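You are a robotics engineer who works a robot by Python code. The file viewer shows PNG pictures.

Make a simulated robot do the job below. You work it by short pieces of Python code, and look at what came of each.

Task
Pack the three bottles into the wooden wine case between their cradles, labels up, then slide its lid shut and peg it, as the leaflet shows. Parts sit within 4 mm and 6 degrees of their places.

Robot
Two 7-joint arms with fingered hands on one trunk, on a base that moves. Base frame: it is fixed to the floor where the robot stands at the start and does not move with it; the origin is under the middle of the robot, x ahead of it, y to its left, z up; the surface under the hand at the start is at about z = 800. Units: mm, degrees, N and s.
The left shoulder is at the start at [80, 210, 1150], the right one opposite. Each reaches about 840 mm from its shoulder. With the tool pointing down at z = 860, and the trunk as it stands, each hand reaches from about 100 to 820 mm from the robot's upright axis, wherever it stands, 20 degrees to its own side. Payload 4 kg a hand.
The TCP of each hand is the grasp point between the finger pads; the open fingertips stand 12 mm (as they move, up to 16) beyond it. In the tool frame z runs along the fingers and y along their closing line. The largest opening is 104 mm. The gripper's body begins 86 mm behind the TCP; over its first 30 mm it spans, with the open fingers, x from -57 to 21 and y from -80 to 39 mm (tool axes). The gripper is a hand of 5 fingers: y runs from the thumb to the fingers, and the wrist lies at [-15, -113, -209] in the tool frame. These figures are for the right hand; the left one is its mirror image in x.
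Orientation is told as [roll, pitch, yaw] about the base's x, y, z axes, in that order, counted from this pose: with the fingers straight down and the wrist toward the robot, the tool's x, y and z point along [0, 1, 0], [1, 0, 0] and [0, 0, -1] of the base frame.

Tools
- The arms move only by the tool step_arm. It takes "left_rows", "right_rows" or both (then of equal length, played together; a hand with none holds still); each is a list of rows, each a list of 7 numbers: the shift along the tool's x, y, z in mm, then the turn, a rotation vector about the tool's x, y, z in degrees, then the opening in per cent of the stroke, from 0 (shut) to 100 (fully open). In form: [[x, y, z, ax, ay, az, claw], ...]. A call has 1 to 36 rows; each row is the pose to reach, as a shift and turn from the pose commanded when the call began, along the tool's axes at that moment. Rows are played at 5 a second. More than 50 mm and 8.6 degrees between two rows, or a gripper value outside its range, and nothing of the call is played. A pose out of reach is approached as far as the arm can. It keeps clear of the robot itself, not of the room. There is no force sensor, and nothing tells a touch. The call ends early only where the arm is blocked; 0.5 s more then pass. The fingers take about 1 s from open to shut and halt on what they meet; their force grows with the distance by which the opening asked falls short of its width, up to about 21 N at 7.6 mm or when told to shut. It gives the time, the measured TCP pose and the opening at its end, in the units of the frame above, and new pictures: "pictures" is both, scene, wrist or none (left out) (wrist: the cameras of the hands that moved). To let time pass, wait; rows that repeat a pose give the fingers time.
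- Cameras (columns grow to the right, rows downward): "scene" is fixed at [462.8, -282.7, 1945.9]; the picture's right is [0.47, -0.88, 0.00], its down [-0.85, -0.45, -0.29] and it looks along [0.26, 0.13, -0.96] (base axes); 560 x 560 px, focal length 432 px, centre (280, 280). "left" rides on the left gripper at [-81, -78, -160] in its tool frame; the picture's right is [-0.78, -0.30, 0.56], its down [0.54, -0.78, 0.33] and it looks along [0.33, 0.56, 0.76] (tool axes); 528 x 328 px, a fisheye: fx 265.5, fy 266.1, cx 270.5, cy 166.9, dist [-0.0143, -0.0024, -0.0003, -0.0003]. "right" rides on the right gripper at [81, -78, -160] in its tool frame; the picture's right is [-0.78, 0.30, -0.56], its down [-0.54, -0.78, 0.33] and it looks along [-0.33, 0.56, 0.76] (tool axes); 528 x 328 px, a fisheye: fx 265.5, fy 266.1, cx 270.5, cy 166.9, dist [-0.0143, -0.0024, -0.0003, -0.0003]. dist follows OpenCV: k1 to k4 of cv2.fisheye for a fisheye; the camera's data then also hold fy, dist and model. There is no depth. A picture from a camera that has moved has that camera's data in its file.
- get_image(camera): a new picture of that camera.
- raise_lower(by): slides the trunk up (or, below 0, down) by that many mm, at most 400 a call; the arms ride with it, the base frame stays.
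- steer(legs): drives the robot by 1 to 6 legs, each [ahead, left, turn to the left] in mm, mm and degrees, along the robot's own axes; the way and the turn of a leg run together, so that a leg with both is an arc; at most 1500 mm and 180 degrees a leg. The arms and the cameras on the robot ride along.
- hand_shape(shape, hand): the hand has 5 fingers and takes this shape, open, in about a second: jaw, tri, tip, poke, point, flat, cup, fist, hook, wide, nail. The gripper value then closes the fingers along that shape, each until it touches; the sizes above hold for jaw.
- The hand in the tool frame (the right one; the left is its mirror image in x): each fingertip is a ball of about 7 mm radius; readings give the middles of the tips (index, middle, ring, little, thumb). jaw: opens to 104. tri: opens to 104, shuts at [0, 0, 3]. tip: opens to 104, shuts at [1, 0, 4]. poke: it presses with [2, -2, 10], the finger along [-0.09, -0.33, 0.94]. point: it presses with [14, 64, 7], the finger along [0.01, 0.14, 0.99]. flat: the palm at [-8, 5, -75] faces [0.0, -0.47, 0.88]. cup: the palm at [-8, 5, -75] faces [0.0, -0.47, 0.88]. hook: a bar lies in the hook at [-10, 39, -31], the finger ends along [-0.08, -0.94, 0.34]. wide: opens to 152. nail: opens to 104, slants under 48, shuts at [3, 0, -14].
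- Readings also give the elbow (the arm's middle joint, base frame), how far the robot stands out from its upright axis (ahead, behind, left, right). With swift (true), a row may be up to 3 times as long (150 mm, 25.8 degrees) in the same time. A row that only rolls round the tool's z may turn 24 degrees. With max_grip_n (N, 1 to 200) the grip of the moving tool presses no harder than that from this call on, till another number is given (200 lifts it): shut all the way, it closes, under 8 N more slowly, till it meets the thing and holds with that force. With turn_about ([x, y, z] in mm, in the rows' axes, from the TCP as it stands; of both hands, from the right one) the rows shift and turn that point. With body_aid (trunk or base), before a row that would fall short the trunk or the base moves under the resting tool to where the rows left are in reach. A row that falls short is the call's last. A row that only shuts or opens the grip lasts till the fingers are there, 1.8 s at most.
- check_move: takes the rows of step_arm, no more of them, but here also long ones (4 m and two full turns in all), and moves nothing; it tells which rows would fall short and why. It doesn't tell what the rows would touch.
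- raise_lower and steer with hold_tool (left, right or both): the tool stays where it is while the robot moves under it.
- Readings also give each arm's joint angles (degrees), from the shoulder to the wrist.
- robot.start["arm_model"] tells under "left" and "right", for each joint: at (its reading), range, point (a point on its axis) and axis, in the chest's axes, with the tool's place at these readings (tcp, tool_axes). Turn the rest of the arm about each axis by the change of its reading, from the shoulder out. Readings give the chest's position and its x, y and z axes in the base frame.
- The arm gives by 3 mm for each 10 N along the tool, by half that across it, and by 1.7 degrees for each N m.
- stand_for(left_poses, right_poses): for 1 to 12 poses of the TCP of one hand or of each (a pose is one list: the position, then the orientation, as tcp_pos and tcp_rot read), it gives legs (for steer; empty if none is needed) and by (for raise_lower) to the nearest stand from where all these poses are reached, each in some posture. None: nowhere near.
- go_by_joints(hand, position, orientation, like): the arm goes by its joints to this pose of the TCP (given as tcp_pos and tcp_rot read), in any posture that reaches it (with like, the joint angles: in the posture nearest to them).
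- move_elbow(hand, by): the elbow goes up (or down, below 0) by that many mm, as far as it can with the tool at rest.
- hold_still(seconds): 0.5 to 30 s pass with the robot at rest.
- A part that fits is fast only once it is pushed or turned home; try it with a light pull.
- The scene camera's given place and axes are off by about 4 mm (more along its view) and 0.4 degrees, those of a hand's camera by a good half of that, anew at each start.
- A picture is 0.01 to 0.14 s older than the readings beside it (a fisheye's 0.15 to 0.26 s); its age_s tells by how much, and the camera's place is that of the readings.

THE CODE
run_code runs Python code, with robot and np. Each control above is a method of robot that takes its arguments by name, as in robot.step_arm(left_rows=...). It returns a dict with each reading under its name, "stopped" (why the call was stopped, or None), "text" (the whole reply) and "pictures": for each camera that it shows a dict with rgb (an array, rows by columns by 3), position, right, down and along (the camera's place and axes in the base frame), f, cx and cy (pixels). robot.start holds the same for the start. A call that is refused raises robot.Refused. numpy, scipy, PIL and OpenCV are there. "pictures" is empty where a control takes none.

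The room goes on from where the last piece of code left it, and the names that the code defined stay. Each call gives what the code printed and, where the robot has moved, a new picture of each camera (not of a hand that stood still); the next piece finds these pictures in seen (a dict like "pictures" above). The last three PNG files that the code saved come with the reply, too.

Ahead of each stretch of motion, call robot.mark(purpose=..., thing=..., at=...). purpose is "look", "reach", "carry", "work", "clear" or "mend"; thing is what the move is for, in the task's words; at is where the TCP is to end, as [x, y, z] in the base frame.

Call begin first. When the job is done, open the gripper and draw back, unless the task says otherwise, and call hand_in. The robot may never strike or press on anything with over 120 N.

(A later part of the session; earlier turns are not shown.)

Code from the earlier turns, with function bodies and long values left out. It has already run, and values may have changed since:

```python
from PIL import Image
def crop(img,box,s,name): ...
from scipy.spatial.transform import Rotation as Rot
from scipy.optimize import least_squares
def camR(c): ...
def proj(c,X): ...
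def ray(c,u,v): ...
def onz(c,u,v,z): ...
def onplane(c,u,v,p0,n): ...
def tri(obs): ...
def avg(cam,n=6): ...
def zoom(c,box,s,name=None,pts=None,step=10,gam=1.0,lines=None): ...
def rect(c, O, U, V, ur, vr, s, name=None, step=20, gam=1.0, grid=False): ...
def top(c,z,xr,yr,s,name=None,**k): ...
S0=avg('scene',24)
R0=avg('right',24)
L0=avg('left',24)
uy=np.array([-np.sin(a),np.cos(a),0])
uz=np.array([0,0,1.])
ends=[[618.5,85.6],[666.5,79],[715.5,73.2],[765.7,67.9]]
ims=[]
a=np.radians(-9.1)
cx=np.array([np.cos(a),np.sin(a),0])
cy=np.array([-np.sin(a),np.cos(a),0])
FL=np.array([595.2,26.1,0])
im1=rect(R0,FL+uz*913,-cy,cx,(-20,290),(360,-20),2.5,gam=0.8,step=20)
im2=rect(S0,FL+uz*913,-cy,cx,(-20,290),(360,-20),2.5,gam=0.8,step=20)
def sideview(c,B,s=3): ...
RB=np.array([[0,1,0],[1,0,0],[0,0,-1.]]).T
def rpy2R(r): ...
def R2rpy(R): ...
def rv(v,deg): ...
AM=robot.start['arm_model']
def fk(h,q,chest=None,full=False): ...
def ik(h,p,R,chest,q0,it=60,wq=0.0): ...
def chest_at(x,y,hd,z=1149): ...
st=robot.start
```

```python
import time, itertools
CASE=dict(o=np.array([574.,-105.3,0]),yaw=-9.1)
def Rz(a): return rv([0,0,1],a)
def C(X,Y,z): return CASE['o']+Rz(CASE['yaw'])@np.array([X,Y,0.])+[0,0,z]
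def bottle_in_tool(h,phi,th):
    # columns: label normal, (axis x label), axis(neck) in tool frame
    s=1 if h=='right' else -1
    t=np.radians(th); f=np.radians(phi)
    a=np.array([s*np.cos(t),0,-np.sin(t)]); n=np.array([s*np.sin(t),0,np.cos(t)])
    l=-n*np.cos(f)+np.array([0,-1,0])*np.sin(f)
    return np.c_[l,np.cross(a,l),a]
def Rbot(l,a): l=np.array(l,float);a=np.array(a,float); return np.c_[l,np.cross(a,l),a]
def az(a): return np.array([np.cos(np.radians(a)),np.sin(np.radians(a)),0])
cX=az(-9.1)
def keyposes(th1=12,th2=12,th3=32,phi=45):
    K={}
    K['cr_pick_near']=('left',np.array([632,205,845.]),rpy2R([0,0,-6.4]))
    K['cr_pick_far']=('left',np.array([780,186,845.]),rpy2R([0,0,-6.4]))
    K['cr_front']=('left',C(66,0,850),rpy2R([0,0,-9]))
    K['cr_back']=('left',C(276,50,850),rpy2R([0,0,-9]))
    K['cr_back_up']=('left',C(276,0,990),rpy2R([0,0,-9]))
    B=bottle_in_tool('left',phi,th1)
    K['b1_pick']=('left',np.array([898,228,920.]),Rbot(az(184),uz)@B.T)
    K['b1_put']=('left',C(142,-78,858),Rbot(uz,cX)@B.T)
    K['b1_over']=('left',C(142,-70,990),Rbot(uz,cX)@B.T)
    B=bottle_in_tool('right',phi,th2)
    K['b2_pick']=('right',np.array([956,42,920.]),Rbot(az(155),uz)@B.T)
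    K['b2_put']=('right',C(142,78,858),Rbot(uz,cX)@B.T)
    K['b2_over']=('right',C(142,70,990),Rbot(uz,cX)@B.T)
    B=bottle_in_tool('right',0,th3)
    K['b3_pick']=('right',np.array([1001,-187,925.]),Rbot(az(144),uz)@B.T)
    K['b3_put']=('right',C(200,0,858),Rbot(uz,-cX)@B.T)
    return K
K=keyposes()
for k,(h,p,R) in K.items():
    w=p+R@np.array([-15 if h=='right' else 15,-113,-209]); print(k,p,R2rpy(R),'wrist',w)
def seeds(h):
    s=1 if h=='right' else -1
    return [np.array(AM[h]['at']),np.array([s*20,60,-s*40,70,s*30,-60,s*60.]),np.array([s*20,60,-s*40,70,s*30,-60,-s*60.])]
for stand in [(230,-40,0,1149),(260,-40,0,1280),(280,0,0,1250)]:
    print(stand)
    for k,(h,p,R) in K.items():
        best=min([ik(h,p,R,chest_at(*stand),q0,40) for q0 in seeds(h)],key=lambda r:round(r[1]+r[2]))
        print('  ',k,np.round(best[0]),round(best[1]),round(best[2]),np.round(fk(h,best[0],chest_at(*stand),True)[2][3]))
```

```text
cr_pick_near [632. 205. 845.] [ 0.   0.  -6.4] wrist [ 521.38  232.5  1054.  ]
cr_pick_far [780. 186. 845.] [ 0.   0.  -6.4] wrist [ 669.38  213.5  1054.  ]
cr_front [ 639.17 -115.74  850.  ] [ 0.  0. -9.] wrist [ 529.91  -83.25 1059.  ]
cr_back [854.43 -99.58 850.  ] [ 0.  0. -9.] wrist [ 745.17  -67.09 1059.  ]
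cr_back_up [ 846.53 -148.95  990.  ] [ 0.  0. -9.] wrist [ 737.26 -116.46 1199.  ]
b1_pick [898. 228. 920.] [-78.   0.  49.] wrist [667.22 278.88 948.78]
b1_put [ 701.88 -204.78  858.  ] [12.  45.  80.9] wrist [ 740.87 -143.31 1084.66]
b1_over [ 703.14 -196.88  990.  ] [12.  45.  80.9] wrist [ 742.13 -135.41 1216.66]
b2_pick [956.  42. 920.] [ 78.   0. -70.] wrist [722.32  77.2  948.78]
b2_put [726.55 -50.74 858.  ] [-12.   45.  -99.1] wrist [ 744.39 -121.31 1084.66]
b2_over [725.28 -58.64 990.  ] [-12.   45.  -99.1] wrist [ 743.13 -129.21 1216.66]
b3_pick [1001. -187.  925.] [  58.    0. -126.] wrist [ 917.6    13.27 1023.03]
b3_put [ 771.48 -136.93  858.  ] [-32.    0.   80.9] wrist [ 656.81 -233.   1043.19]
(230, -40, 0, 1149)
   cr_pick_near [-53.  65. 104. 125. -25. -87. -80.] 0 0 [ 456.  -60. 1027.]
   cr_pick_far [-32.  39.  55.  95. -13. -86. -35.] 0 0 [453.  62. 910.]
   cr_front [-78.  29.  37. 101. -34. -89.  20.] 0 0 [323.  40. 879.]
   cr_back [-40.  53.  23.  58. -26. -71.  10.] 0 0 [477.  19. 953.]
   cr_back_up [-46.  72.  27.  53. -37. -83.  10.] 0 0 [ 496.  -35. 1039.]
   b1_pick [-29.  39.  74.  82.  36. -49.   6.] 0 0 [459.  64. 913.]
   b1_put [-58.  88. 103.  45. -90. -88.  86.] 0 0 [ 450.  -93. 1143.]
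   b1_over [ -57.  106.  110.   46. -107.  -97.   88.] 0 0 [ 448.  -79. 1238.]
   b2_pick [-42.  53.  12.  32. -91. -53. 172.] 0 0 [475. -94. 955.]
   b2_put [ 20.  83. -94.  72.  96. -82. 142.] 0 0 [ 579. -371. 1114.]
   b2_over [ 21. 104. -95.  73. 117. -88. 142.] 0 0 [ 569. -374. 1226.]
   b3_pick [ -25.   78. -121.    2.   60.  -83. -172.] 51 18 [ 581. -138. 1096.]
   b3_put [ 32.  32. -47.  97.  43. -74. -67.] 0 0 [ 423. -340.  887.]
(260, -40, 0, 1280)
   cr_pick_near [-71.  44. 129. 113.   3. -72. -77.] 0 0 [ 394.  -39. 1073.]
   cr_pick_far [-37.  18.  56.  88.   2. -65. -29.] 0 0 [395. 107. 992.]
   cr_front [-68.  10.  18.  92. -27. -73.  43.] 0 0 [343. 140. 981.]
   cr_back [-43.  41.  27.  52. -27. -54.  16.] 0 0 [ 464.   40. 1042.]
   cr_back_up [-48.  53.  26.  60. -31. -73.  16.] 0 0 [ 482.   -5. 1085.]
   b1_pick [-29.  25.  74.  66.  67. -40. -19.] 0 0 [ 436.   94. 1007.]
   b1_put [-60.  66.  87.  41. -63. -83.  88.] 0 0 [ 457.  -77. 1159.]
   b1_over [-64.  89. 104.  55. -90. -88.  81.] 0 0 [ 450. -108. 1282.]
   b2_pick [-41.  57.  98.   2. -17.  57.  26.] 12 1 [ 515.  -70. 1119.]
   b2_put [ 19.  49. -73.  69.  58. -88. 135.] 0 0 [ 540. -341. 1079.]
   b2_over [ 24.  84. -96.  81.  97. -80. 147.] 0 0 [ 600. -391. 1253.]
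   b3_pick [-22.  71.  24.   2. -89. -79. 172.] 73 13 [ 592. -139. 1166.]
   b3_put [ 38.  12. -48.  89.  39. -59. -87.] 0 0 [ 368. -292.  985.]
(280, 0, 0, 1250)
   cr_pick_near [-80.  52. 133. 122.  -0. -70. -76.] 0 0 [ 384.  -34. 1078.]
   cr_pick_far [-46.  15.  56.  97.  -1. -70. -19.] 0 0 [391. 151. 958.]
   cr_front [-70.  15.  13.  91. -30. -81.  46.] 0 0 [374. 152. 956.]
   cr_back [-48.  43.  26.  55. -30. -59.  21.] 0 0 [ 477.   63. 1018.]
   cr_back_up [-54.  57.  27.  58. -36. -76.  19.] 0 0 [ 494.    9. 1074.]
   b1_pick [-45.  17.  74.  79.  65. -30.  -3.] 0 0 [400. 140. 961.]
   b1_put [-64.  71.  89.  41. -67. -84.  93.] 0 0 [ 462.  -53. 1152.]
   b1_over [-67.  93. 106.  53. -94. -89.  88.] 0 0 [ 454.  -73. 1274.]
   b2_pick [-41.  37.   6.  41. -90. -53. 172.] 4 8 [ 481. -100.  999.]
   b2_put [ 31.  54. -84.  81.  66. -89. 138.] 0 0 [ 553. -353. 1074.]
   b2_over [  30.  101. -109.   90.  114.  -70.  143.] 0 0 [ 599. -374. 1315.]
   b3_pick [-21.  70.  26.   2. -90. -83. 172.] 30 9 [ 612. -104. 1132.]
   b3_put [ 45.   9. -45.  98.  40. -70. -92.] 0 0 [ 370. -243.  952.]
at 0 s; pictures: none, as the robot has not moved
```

```python
from scipy.spatial.transform import Slerp
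from scipy.ndimage import gaussian_filter1d
ST=dict(robot.start)
CMD={}
def meas(h): return np.array(ST[h+'_tcp_pos'],float),rpy2R(ST[h+'_tcp_rot'])
def sync(h=None):
    for k in ([h] if h else ['left','right']):
        g=CMD[k][2] if k in CMD else 100
        CMD[k]=meas(k)+(g,)
sync()
def upd(r):
    for k,v in r.items():
        if k not in('pictures',): ST[k]=v
    return r
def show(hs=('left','right')):
    print('t',ST['time'],'stopped',ST['stopped'],'base',ST['robot x, y, heading'],'chest',ST['chest position'])
    for h in hs:
        p,R=meas(h); dp=p-CMD[h][0]; dr=np.degrees(Rot.from_matrix(R@CMD[h][1].T).as_rotvec())
        print(h,p,ST[h+'_tcp_rot'],'w',ST[h+'_width'],'| meas-cmd',dp,dr,'\n   q',ST[h+'_joint angles'],'elbow',ST[h+'_elbow'])
def dense(start,wps,v,w,blend):
    P=[start[0]]+[np.array(x[0],float) for x in wps]; Rs=[start[1]]+[x[1] for x in wps]
    G=[start[2]]
    for x in wps: G.append(x[2] if len(x)>2 and x[2] is not None else G[-1])
    T=[0]
    for i in range(len(wps)):
        vi=wps[i][3] if len(wps[i])>3 else v
        d=np.linalg.norm(P[i+1]-P[i]); a=np.degrees(Rot.from_matrix(Rs[i+1]@Rs[i].T).magnitude())
        T.append(T[-1]+max(d/vi,a/w,abs(G[i+1]-G[i])/25,0.3))
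    T=np.array(T); pad=2.2*blend
    t=np.arange(-pad,T[-1]+pad,0.05); tc=np.clip(t,0,T[-1])
    p=np.array([np.interp(tc,T,np.array(P)[:,k]) for k in range(3)]).T
    q=Slerp(T,Rot.from_matrix(Rs))(tc).as_quat()
    for i in range(1,len(q)):
        if q[i]@q[i-1]<0: q[i]*=-1
    g=np.interp(tc,T,G)
    if blend>0:
        p=gaussian_filter1d(p,blend/0.05,axis=0,mode='nearest'); q=gaussian_filter1d(q,blend/0.05,axis=0,mode='nearest')
    return t-t[0],p,q,g,(P[-1],Rs[-1],G[-1])
def plan(v=38,w=6.5,blend=0.5,**hands):
    D={h:dense(CMD[h],wps,v,w,blend) for h,wps in hands.items()}
    n=max(1,int(np.ceil(max(d[0][-1] for d in D.values())-0.2)))
    out={}
    for h,(t,p,q,g,end) in D.items():
        L=[]
        for i in range(1,n+1):
            j=int(round(i/n*(len(t)-1)))
            L.append((p[j],Rot.from_quat(q[j]).as_matrix(),float(g[j])))
        L[-1]=end; out[h]=L
    return out
def torows(h,L,start=None):
    p0,R0_,_=start or CMD[h]
    return [[float(x) for x in np.r_[R0_.T@(p-p0),np.degrees(Rot.from_matrix(R0_.T@R).as_rotvec()),np.clip(g,0,100)]] for p,R,g in L]
def check(pl):
    n=len(next(iter(pl.values()))); idx=list(range(n)) if n<=36 else sorted(set(np.linspace(0,n-1,36).round().astype(int)))
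    r=robot.check_move(**{h+'_rows':torows(h,[L[i] for i in idx]) for h,L in pl.items()}); print(n,'rows:',r['text']); return r
def run(pl,quiet=False,**kw):
    n=len(next(iter(pl.values())))
    for s in range(0,n,36):
        r=upd(robot.step_arm(**{h+'_rows':torows(h,L[s:s+36]) for h,L in pl.items()},**kw))
        for h,L in pl.items(): CMD[h]=L[s:s+36][-1]
        if r['stopped']:
            print('STOPPED',r['text']); break
    if not quiet: show(list(pl))
    return r
def pct(mm): return mm/104*100
def grip(h,g,**kw): return run({h:[(CMD[h][0],CMD[h][1],g)]},**kw)
VIEWS={'S0':S0,'L0':L0,'R0':R0}
for k,h in (('L0','left'),('R0','right')): VIEWS[k]['tool']=meas(h); VIEWS[k]['hand']=h
def look(cam,name,n=8):
    c=avg(cam,n)
    if cam=='scene': c['cx']=c['cy']=279.5
    else: c['tool']=meas(cam); c['hand']=cam; c['tips']=ST[cam+'_fingertips']
    VIEWS[name]=c; return c
rX=az(-6.4); rY=az(83.6)
c2=np.array([666.5,79,0])+rY*119
print(c2)
Rr=rpy2R([0,0,-6.4])
pl=plan(left=[(c2+rY*27+[0,0,915],Rr,pct(30))],right=[([620,-420,1050],rpy2R([0,0,30]))])
r=check(pl); print(r.keys())
```

```text
[679.76 197.26   0.  ]
9 rows: every row is in reach
left fingertips at the last pose, as now bent (base frame): [[739.0, 212.0, 912.0], [742.0, 229.0, 911.0], [745.0, 246.0, 915.0], [744.0, 261.0, 934.0], [624.0, 231.0, 913.0]]
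right fingertips at the last pose, as now bent (base frame): [[666.0, -385.0, 1047.0], [675.0, -399.0, 1046.0], [684.0, -414.0, 1050.0], [689.0, -428.0, 1069.0], [567.0, -448.0, 1048.0]]
dict_keys(['stopped', 'text', 'every row is in reach', 'left fingertips at the last pose, as now bent (base frame)', 'right fingertips at the last pose, as now bent (base frame)', 'pictures'])
at 0 s; pictures: scene
```

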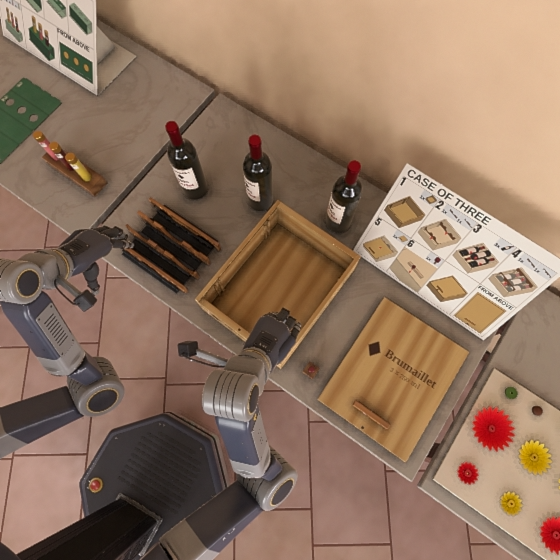

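```python
robot.mark(purpose='reach',thing='lower front cradle',at=list(map(float,c2+rY*27+[0,0,850])))
run(pl)
L1=look('left','L1'); R1=look('right','R1'); S1=look('scene','S1')
print(ST['left_fingertips'])
zoom(L1,(0,0,528,328),2.8,'a.png',gam=0.8,step=20,pts=[meas('left')[0]+meas('left')[1]@np.array(t) for t in ST['left_fingertips']])
zoom(R1,(0,0,528,328),2.8,'b.png',gam=0.8,step=20)
zoom(S1,(60,170,260,370),6,'c.png',gam=0.7)
```

```text
t 3.1 stopped None base [2.9, -0.6, 0.3] chest [3.9, -0.8, 1149.0]
left [682.5 224.1 915.9] [0.0, 0.1, -6.2] w 29.2 | meas-cmd [-0.27  0.01  0.9 ] [0.01 0.1  0.2 ] 
   q [-16.9, 63.7, 45.4, 63.2, -24.1, -79.2, -30.4] elbow [327.6, 119.3, 1003.3]
right [ 617.5 -418.2 1048.8] [-0.1, 0.2, 30.0] w 103.4 | meas-cmd [-2.5  1.8 -1.2] [-0.19  0.12  0.  ] 
   q [40.9, 80.3, -22.4, 47.0, 54.9, -97.2, -41.2] elbow [293.8, -407.8, 1080.8]
[[-6.2, 21.7, 3.9], [11.0, 21.4, 4.1], [27.2, 22.4, 0.0], [43.1, 25.6, -12.8], [0.7, -23.3, 3.2]]
at 3 s; pictures: scene, right, left, a.png, b.png, c.png
```

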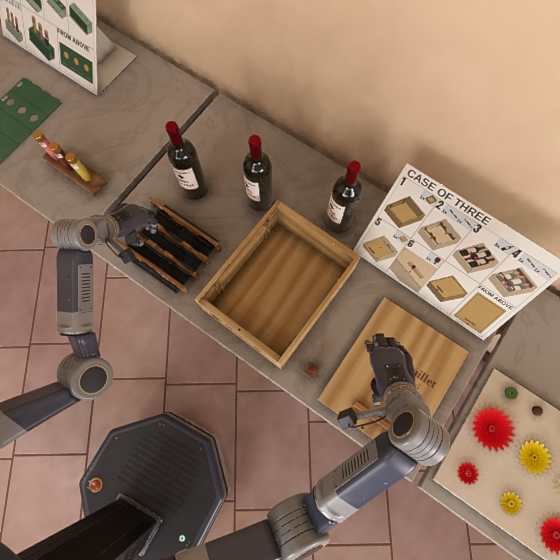

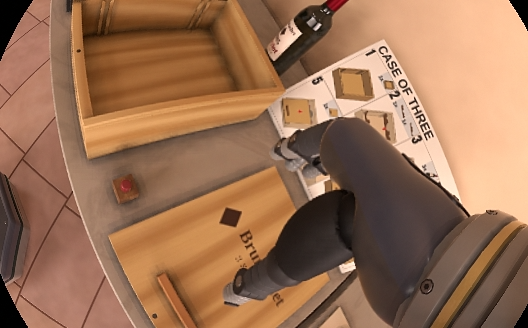

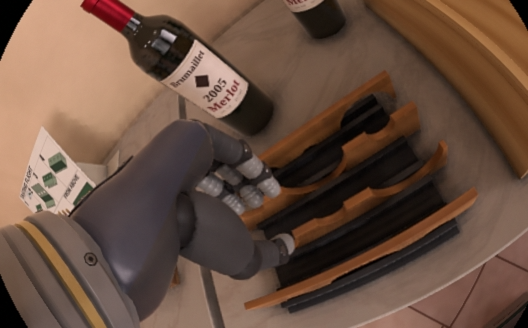

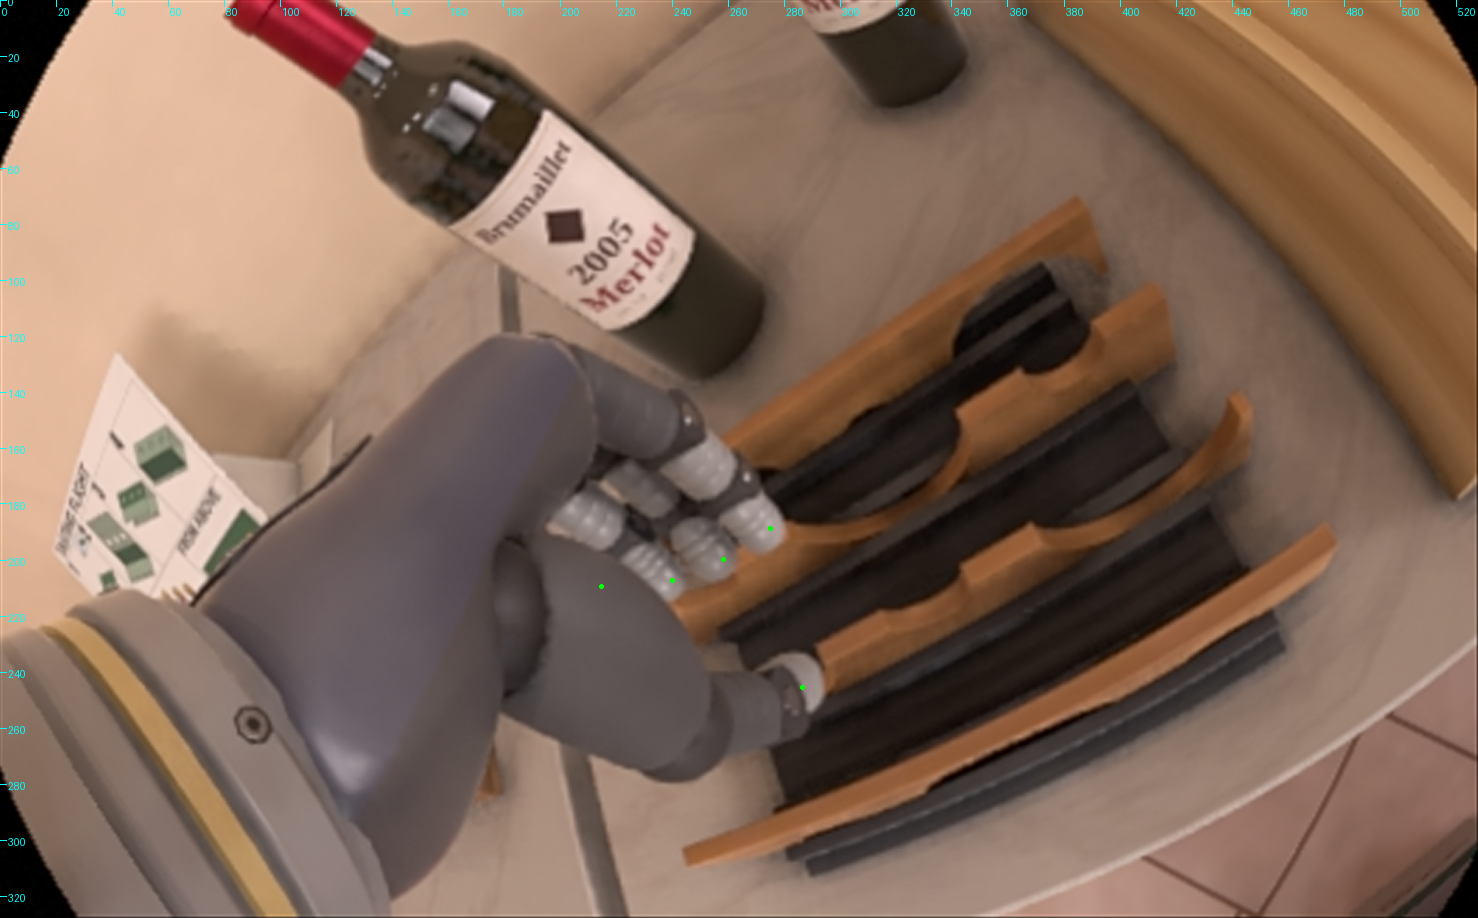

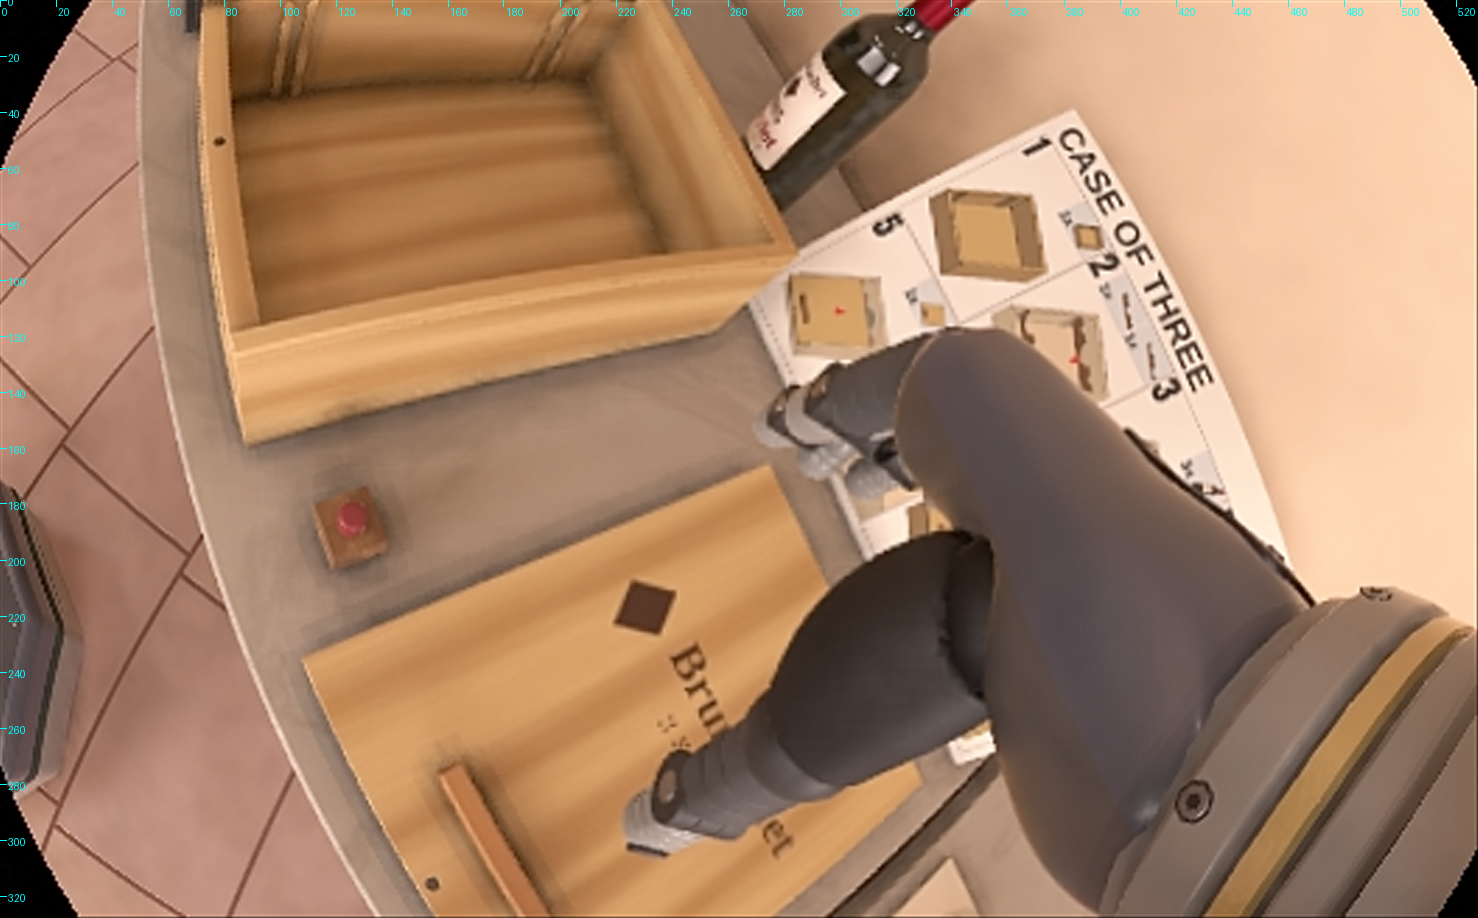

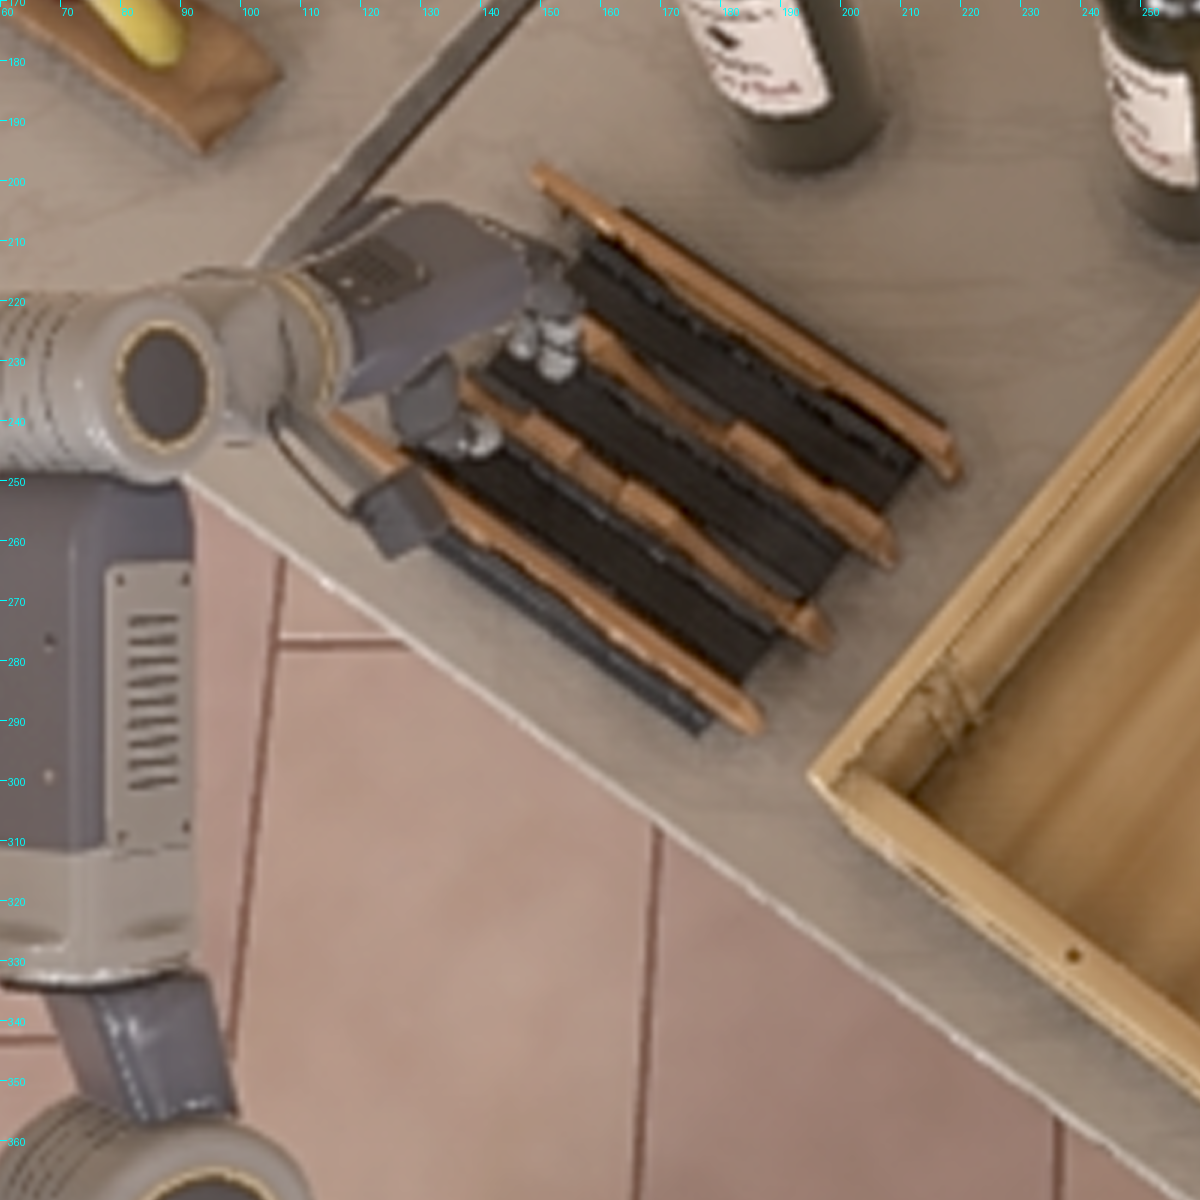

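```python
zoom(L1,(270,55,490,275),6,'a.png',gam=0.65)
zoom(R1,(60,0,300,215),6,'b.png',gam=0.9)
zoom(S1,(260,240,480,470),5.5,'c.png',gam=0.8)
```

```text
at 3 s; pictures: a.png, b.png, c.png
```

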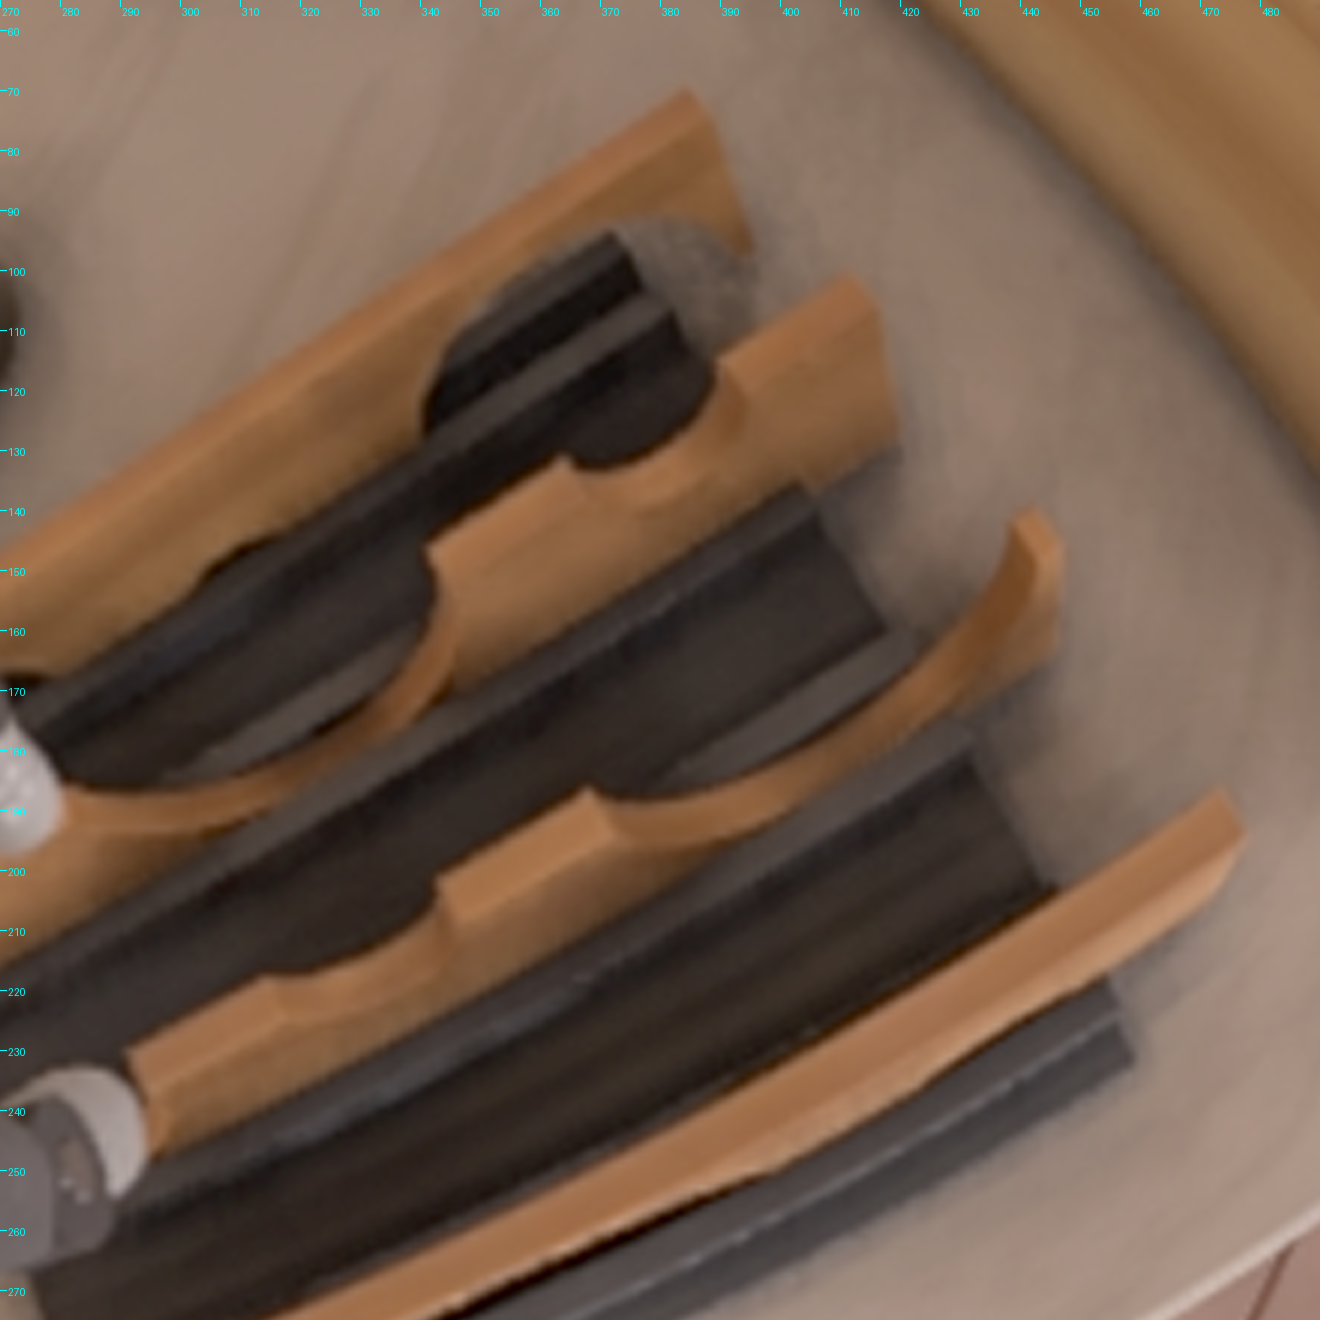

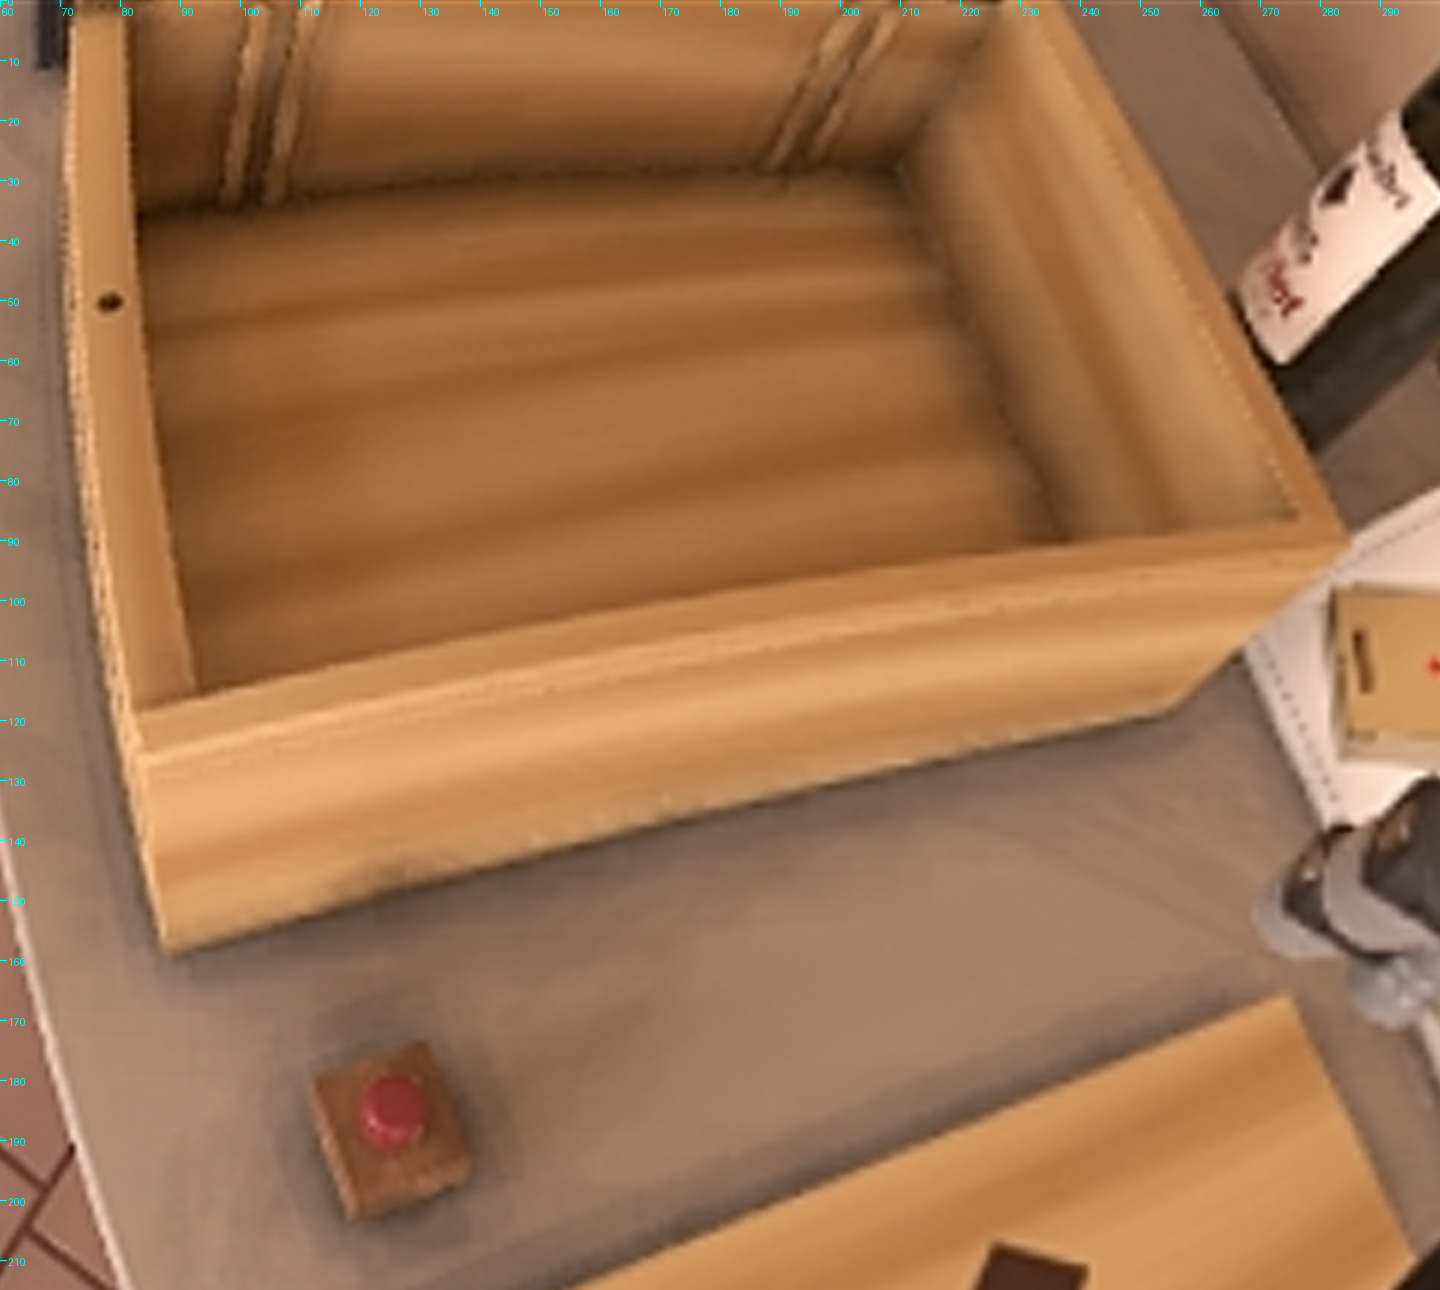

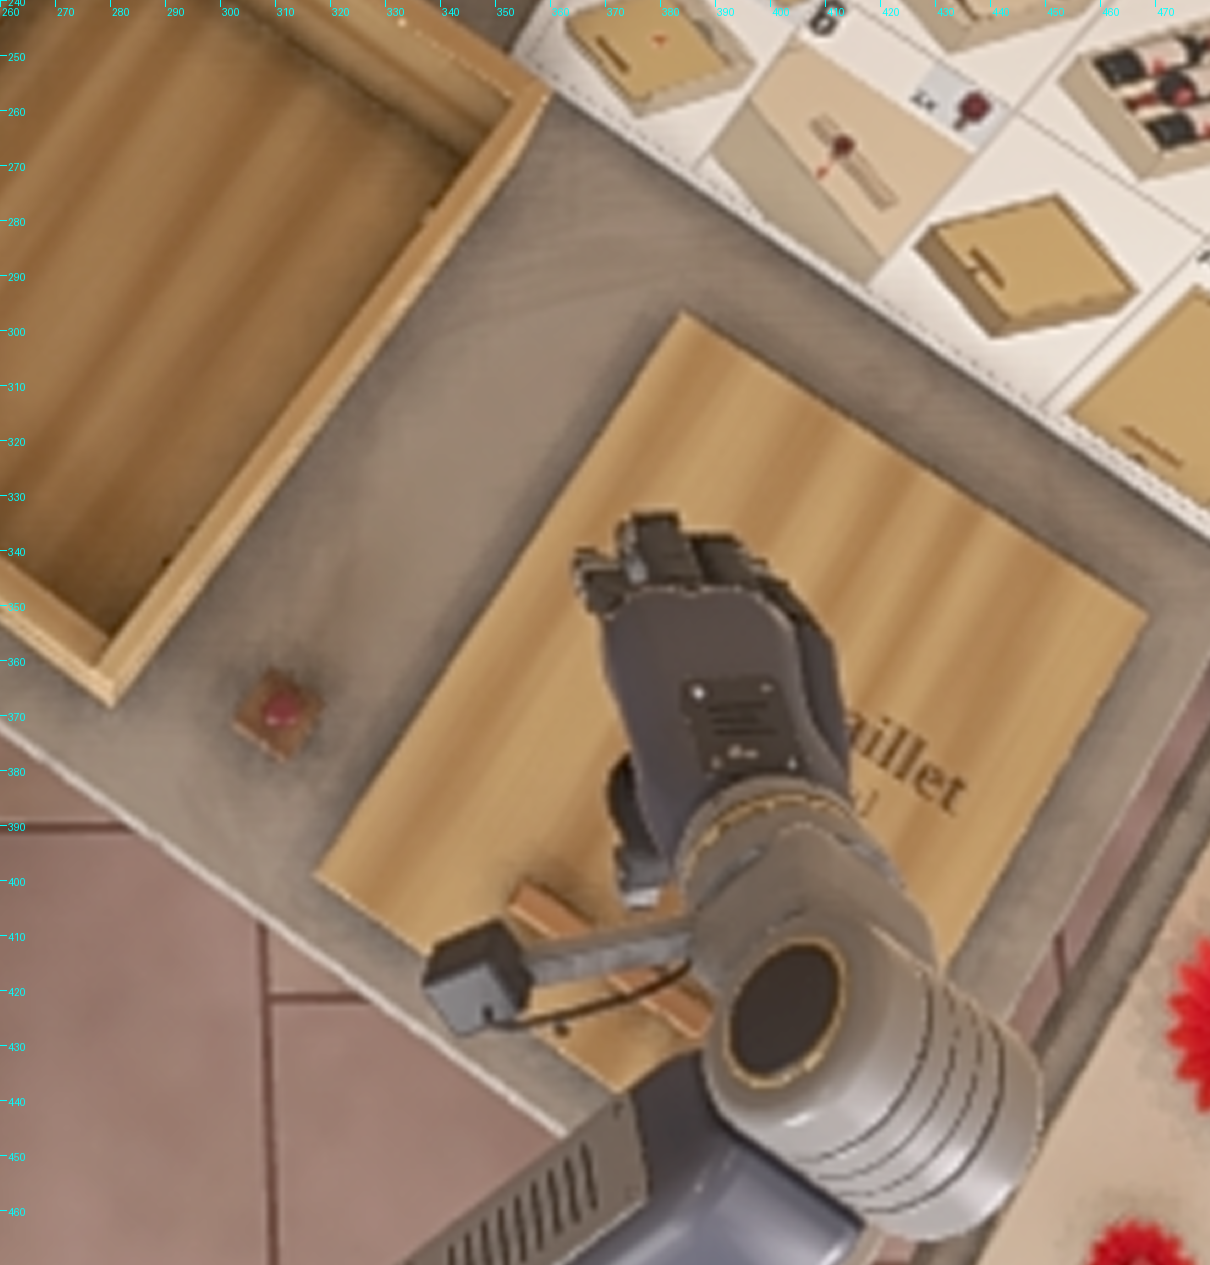

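```python
PAR={}; PRI={}
def par(n,v,s=None):
    PAR[n]=np.atleast_1d(np.array(v,float)).copy(); PRI[n]=(PAR[n].copy(),np.broadcast_to(np.array(s if s is not None else 1e3,float),PAR[n].shape).copy())
par('m_scene',np.zeros(6),[4,4,7,.4,.4,.4]); par('m_left',np.zeros(6),[2.3,2.3,3,.25,.25,.25]); par('m_right',np.zeros(6),[2.3,2.3,3,.25,.25,.25])
par('pp',[0,0],0.4)
def cam(name,P=PAR):
    c=dict(VIEWS[name]); h=c.get('hand','scene'); m=P['m_'+h]
    R=camR(c).T; p=np.array(c['position'],float)+R@m[:3]; R=R@Rot.from_rotvec(np.radians(m[3:])).as_matrix()
    if 'v_'+name in P:
        d=P['v_'+name]; Q=Rot.from_rotvec(np.radians(d[3:])).as_matrix(); t=c['tool'][0]
        p=t+Q@(p-t)+d[:3]; R=Q@R
    c['position']=p; c['right'],c['down'],c['along']=R.T
    if h!='scene': c['cx']=c['cx']+P['pp'][0]; c['cy']=c['cy']+P['pp'][1]
    return c
OBS=[]; EOBS=[]
def ob(v,f,u,w,s=0.6,tag=''): 
    if v[0]!='S' and 'v_'+v not in PAR: par('v_'+v,np.zeros(6),[.7,.7,.7,.1,.1,.1])
    OBS.append((v,f,np.array([u,w],float),s,tag))
def resid(P,obs,eobs,detail=False):
    cs={}; out=[]
    for v,f,uv,s,tag in obs:
        if v not in cs: cs[v]=cam(v,P)
        r=proj(cs[v],f(P))-uv; out.append(r/s)
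        if detail and np.abs(r).max()>detail: print(v,tag,r)
    for v,f,uvs,rays,s,tag in eobs:
        if v not in cs: cs[v]=cam(v,P)
        c=cs[v]; A,B=f(P); n=np.cross(A-c['position'],B-c['position']); n/=np.linalg.norm(n)
        nc=np.array([c['right'],c['down'],c['along']])@n
        r=(rays@nc)*c['f']; out.append(r/s)
        if detail: print(v,tag,'edge mean %.2f sd %.2f n %d'%(r.mean(),r.std(),len(r)))
    return np.concatenate(out)
def solve(names=None,obs=None,eobs=None,detail=1.2):
    obs=OBS if obs is None else obs; eobs=EOBS if eobs is None else eobs
    names=names or list(PAR); sz=[len(PAR[n]) for n in names]
    def unp(x):
        P=dict(PAR); i=0
        for n,k in zip(names,sz): P[n]=x[i:i+k]; i+=k
        return P
    def fun(x):
        P=unp(x); r=resid(P,obs,eobs); r=np.sign(r)*np.sqrt(2*4*(np.sqrt(1+r*r/4)-1))
        return np.r_[r,np.concatenate([(P[n]-PRI[n][0])/PRI[n][1] for n in names])]
    r=least_squares(fun,np.concatenate([PAR[n] for n in names]),method='lm',max_nfev=12*(sum(sz)+1))
    PAR.update({k:v.copy() for k,v in unp(r.x).items()}); resid(PAR,obs,eobs,detail)
    sd=np.sqrt(np.diag(np.linalg.inv(r.jac.T@r.jac))); i=0; SD={}
    for n,k in zip(names,sz): SD[n]=sd[i:i+k]; i+=k
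    print('rms',np.sqrt(np.mean(r.fun**2))); return SD
par('zt',800,3); par('case',[574,-105.3,-9.1]); par('cdim',[342,133,113,103,17,12],[5,5,5,5,3,2])  # L, half W, H, front wall H, front wall t, side t
def rz2(a): a=np.radians(a); c,s=np.cos(a),np.sin(a); return np.array([[c,-s,0],[s,c,0],[0,0,1]])
def cp(P,X,Y,Z,k='case'): c=P[k]; return np.array([c[0],c[1],P['zt'][0]])+rz2(c[2])@np.array([X,Y,Z])
def corner(ix,iy,iz,k='case'): return lambda P: cp(P,ix*P['cdim'][0],iy*P['cdim'][1],iz*P['cdim'][2],k)
par('holeX',9,3)
hole=lambda P: cp(P,P['holeX'][0],0,P['cdim'][3])
for v,u,w in [('R0',136.6,193.6),('L0',487.5,123.8),('S0',238.8,329.2),('R1',60+110/6,302/6)]: ob(v,hole,u,w,.3,'hole')
for v,u,w in [('R0',208,28.4),('L0',335.5,25.8),('S0',277.7,199.5)]: ob(v,corner(1,1,1),u,w,.6,'BL')
for v,u,w in [('R0',300.2,113),('S0',360.3,256.9),('R1',60+1353/6,545/6)]: ob(v,corner(1,-1,1),u,w,.6,'BR')
for v,u,w in [('R0',67.4,130),('L0',415,164.2),('S0',194.5,299.5),('L1',528.5,172)][:3]: ob(v,corner(0,1,1),u,w,.6,'FL')
for v,u,w in [('R0',212,258),('S0',280.3,368.7),('R1',60+142/6,760/6)]: ob(v,corner(0,-1,1),u,w,.6,'FR')
for v,u,w in [('R0',75,160.5),('L0',419.3,184.5),('L1',1462/2.8,500/2.8)]: ob(v,corner(0,1,0),u,w,.8,'FLb')
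for v,u,w in [('R0',190.6,260),('R1',60+168/6,956/6)]: ob(v,corner(0,-1,0),u,w,.8,'FRb')
ob('R1',corner(1,-1,0),60+1172/6,706/6,.8,'BRb')
def free(n,X,lst,s=.5):
    par(n,X)
    for v,u,w in lst: ob(v,(lambda P,n=n:P[n]),u,w,s,n)
free('peg',[587,-308,828],[('R0',237.8,260),('S0',311.2,369.2),('R1',60+393/6,1110/6)],.8)
free('dia1',[862,225,935],[('L0',160+507/6,664/6),('S0',155+230/9,112+578/9),('L1',565/2.8,227/2.8)],.4)
free('dia2',[919,58,937],[('L0',160+837/6,268/6),('S0',155+823/9,112+655/9)])
free('dia3',[973,-164,931],[('R0',271,51.6),('S0',305+236/9,150+502/9),('R1',60+1338/6,186/6)])
free('lf1',[1100,-300,900],[('R0',280+550/7,20+78/7),('R1',1075/2.8,108/2.8),('S0',345+310/5-.4,150+66/5-.4)],.7)
free('lfd',[980,-330,830],[('R0',280+168/7,20+665/7),('R1',840/2.8,312/2.8),('S0',260+660/5.5,240+40/5.5)],.4)
par('lid',[515,-480,-7]); par('ldim',[328,127,6,9],[10,5,3,3])
lidp=lambda ix,iy: (lambda P: cp(P,ix*P['ldim'][0],iy*P['ldim'][1],P['ldim'][2],'lid'))
ob('R1',lidp(0,1),303/2.8,662/2.8,.6,'lidFL'); ob('R1',lidp(1,1),60+1288/6,993/6,.6,'lidBL'); ob('R1',lidp(1,-1),922/2.8,783/2.8,.8,'lidBR')
ob('S1',lidp(0,1),260+313/5.5,240+876/5.5,.6,'lidFL'); ob('S1',lidp(1,1),260+682/5.5,240+309/5.5,.6,'lidBL'); ob('S1',lidp(1,-1),260+1149/5.5,240+614/5.5,.6,'lidBR')
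lh=lambda P: cp(P,P['ldim'][3],0,P['ldim'][2],'lid')
ob('R1',lh,432/2.8,884/2.8,.4,'lidhole'); ob('S1',lh,260+561/5.5,240+1029/5.5,.4,'lidhole'); ob('R0',lh,743/2.5-.3,804/2.5-.3,.5,'lidhole')
par('kdim',[119,78,36,14.5,4.5],[3,2,2,2,1]) # half length,pitch,big r,small r,half t
for i,e in enumerate(ends): par('k%d'%(i+1),list(np.array(e)+rY[:2]*119)+[-6.4,57])
def kp(i,sx,fy): return lambda P: cp(P,sx*P['kdim'][4],fy(P['kdim']),P['k%d'%i][3],'k%d'%i)
ER=lambda d:-d[0]; EL=lambda d:d[0]
z1=lambda a,b:(270+a/6,55+b/6); z0=lambda a,b:(230+a/6,90+b/6); zr=lambda a,b:(a/8,b/8)
T2=[lambda d:-d[1]+d[2],lambda d:-d[3],lambda d:d[3],lambda d:d[1]-d[2]]
T3=[lambda d:-d[1]-d[3],lambda d:-d[1]+d[3],lambda d:-d[2],lambda d:d[2],lambda d:d[1]-d[3]]
for i,a,b,c_,d_ in [(4,(688,88),(712,122),(708,150),(928,530)),(3,(853,272),(878,308),(772,275),(775,643)),(2,(1037,505),(1065,548),(838,415),(612,772)),(1,(1222,787),(1245,828),(900,567),(455,920))]:
    ob('L1',kp(i,1,ER),*z1(*a),.6,'k%dR'%i); ob('L1',kp(i,-1,ER),*z1(*b),.7,'k%dRn'%i); ob('L0',kp(i,1,ER),*z0(*c_),.6,'k%dR'%i); ob('R0',kp(i,1,ER),*zr(*d_),.8,'k%dR'%i)
for f,a,b,c_,d_ in zip(T2,[(590,787),(436,880),(268,976),(125,1054)],[(615,830),(458,922),(287,1018),(148,1095)],[(585,528),(505,568),(422,607),(347,643)],[(417,570),(360,510),(300,438),(250,395)]):
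    ob('L1',kp(2,1,f),*z1(*a),.6,'t2'); ob('L1',kp(2,-1,f),*z1(*b),.7,'t2n'); ob('L0',kp(2,1,f),*z0(*c_),.6,'t2'); ob('R0',kp(2,1,f),*zr(*d_),.8,'t2')
for f,a in zip(T3,[(717,357),(566,455),(424,545)]): ob('L1',kp(3,1,f),*z1(*a),.6,'t3')
for f,a in zip(T3,[(686,315),(602,358),(522,395),(330,498),(252,535)]): ob('L0',kp(3,1,f),*z0(*a),.6,'t3')
for f,a in zip(T3,[(708,577),(628,500),(572,444),(418,290),(368,243)]): ob('R0',kp(3,1,f),*zr(*a),.8,'t3')
ob('L0',kp(4,1,EL),*z0(100,487),.7,'k4L'); ob('L0',kp(2,1,EL),*z0(147,735),.7,'k2L'); ob('L0',kp(1,1,EL),*z0(177,878),.7,'k1L'); ob('L1',kp(1,1,EL),244,303.6,.7,'k1L')
ob('R0',kp(4,1,EL),*zr(425,60),.8,'k4L'); ob('R0',kp(3,1,EL),*zr(280,147),.8,'k3L')
t=time.time(); SD=solve(); print(time.time()-t)
for n in PAR: print(n,PAR[n],SD[n])
```

```text
S0 FR [-0.23 -4.26]
R0 FLb [-0.81 -1.35]
L1 FLb [-1.51  0.61]
L0 k2R [-1.41 -0.55]
rms 0.6143674231686324
15.173335552215576
m_scene [-0.32 -1.19 -4.48 -0.02 -0.05  0.13] [3.26 3.28 3.51 0.18 0.17 0.17]
m_left [ 1.13  0.57  0.59 -0.1   0.    0.19] [1.7  1.71 1.83 0.17 0.17 0.17]
m_right [ 1.05  1.17  3.47  0.05 -0.12  0.19] [1.59 1.61 1.88 0.16 0.16 0.15]
pp [ 0.09 -0.04] [0.37 0.37]
zt [803.18] [2.03]
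case [ 574.51 -103.85   -9.2 ] [1.59 1.5  0.17]
cdim [341.74 132.43 106.58  95.    17.    12.  ] [1.45 0.54 1.34 1.43 3.   2.  ]
holeX [8.29] [0.48]
v_R0 [-0.35 -0.04 -0.37  0.03 -0.01  0.01] [0.63 0.64 0.62 0.09 0.09 0.08]
v_L0 [-0.07  0.28  0.3   0.01  0.02  0.01] [0.6  0.61 0.64 0.09 0.09 0.09]
v_R1 [ 0.42  0.06  0.24  0.01  0.01 -0.02] [0.63 0.65 0.62 0.09 0.09 0.08]
v_L1 [-0.02 -0.32 -0.4   0.01 -0.   -0.02] [0.59 0.6  0.63 0.1  0.1  0.09]
peg [ 585.72 -305.63  832.74] [1.94 1.82 3.56]
dia1 [865.6  227.98 930.31] [2.6  2.02 2.39]
dia2 [923.91  60.16 931.9 ] [2.93 1.88 3.11]
dia3 [ 972.98 -164.45  929.71] [2.54 1.72 2.62]
lf1 [1086.91 -288.04 1064.09] [3.14 1.97 2.66]
lfd [ 960.34 -326.06  855.78] [2.52 1.79 2.84]
lid [ 511.23 -481.21   -7.4 ] [2.09 2.09 0.21]
ldim [328.48 129.03  12.13   8.01] [1.93 0.87 2.05 0.94]
kdim [122.09  79.72  37.35  15.03   3.89] [0.68 0.56 0.45 0.24 0.16]
k1 [633.15 208.51  -7.18  46.67] [1.84 1.91 0.25 1.94]
k2 [682.93 202.04  -7.67  47.57] [1.85 1.84 0.25 1.82]
k3 [733.14 195.5   -7.82  46.78] [1.95 1.83 0.31 1.85]
k4 [781.43 189.67  -7.5   46.26] [2.21 1.89 0.4  2.17]
at 3 s; pictures: none, as the robot has not moved
```

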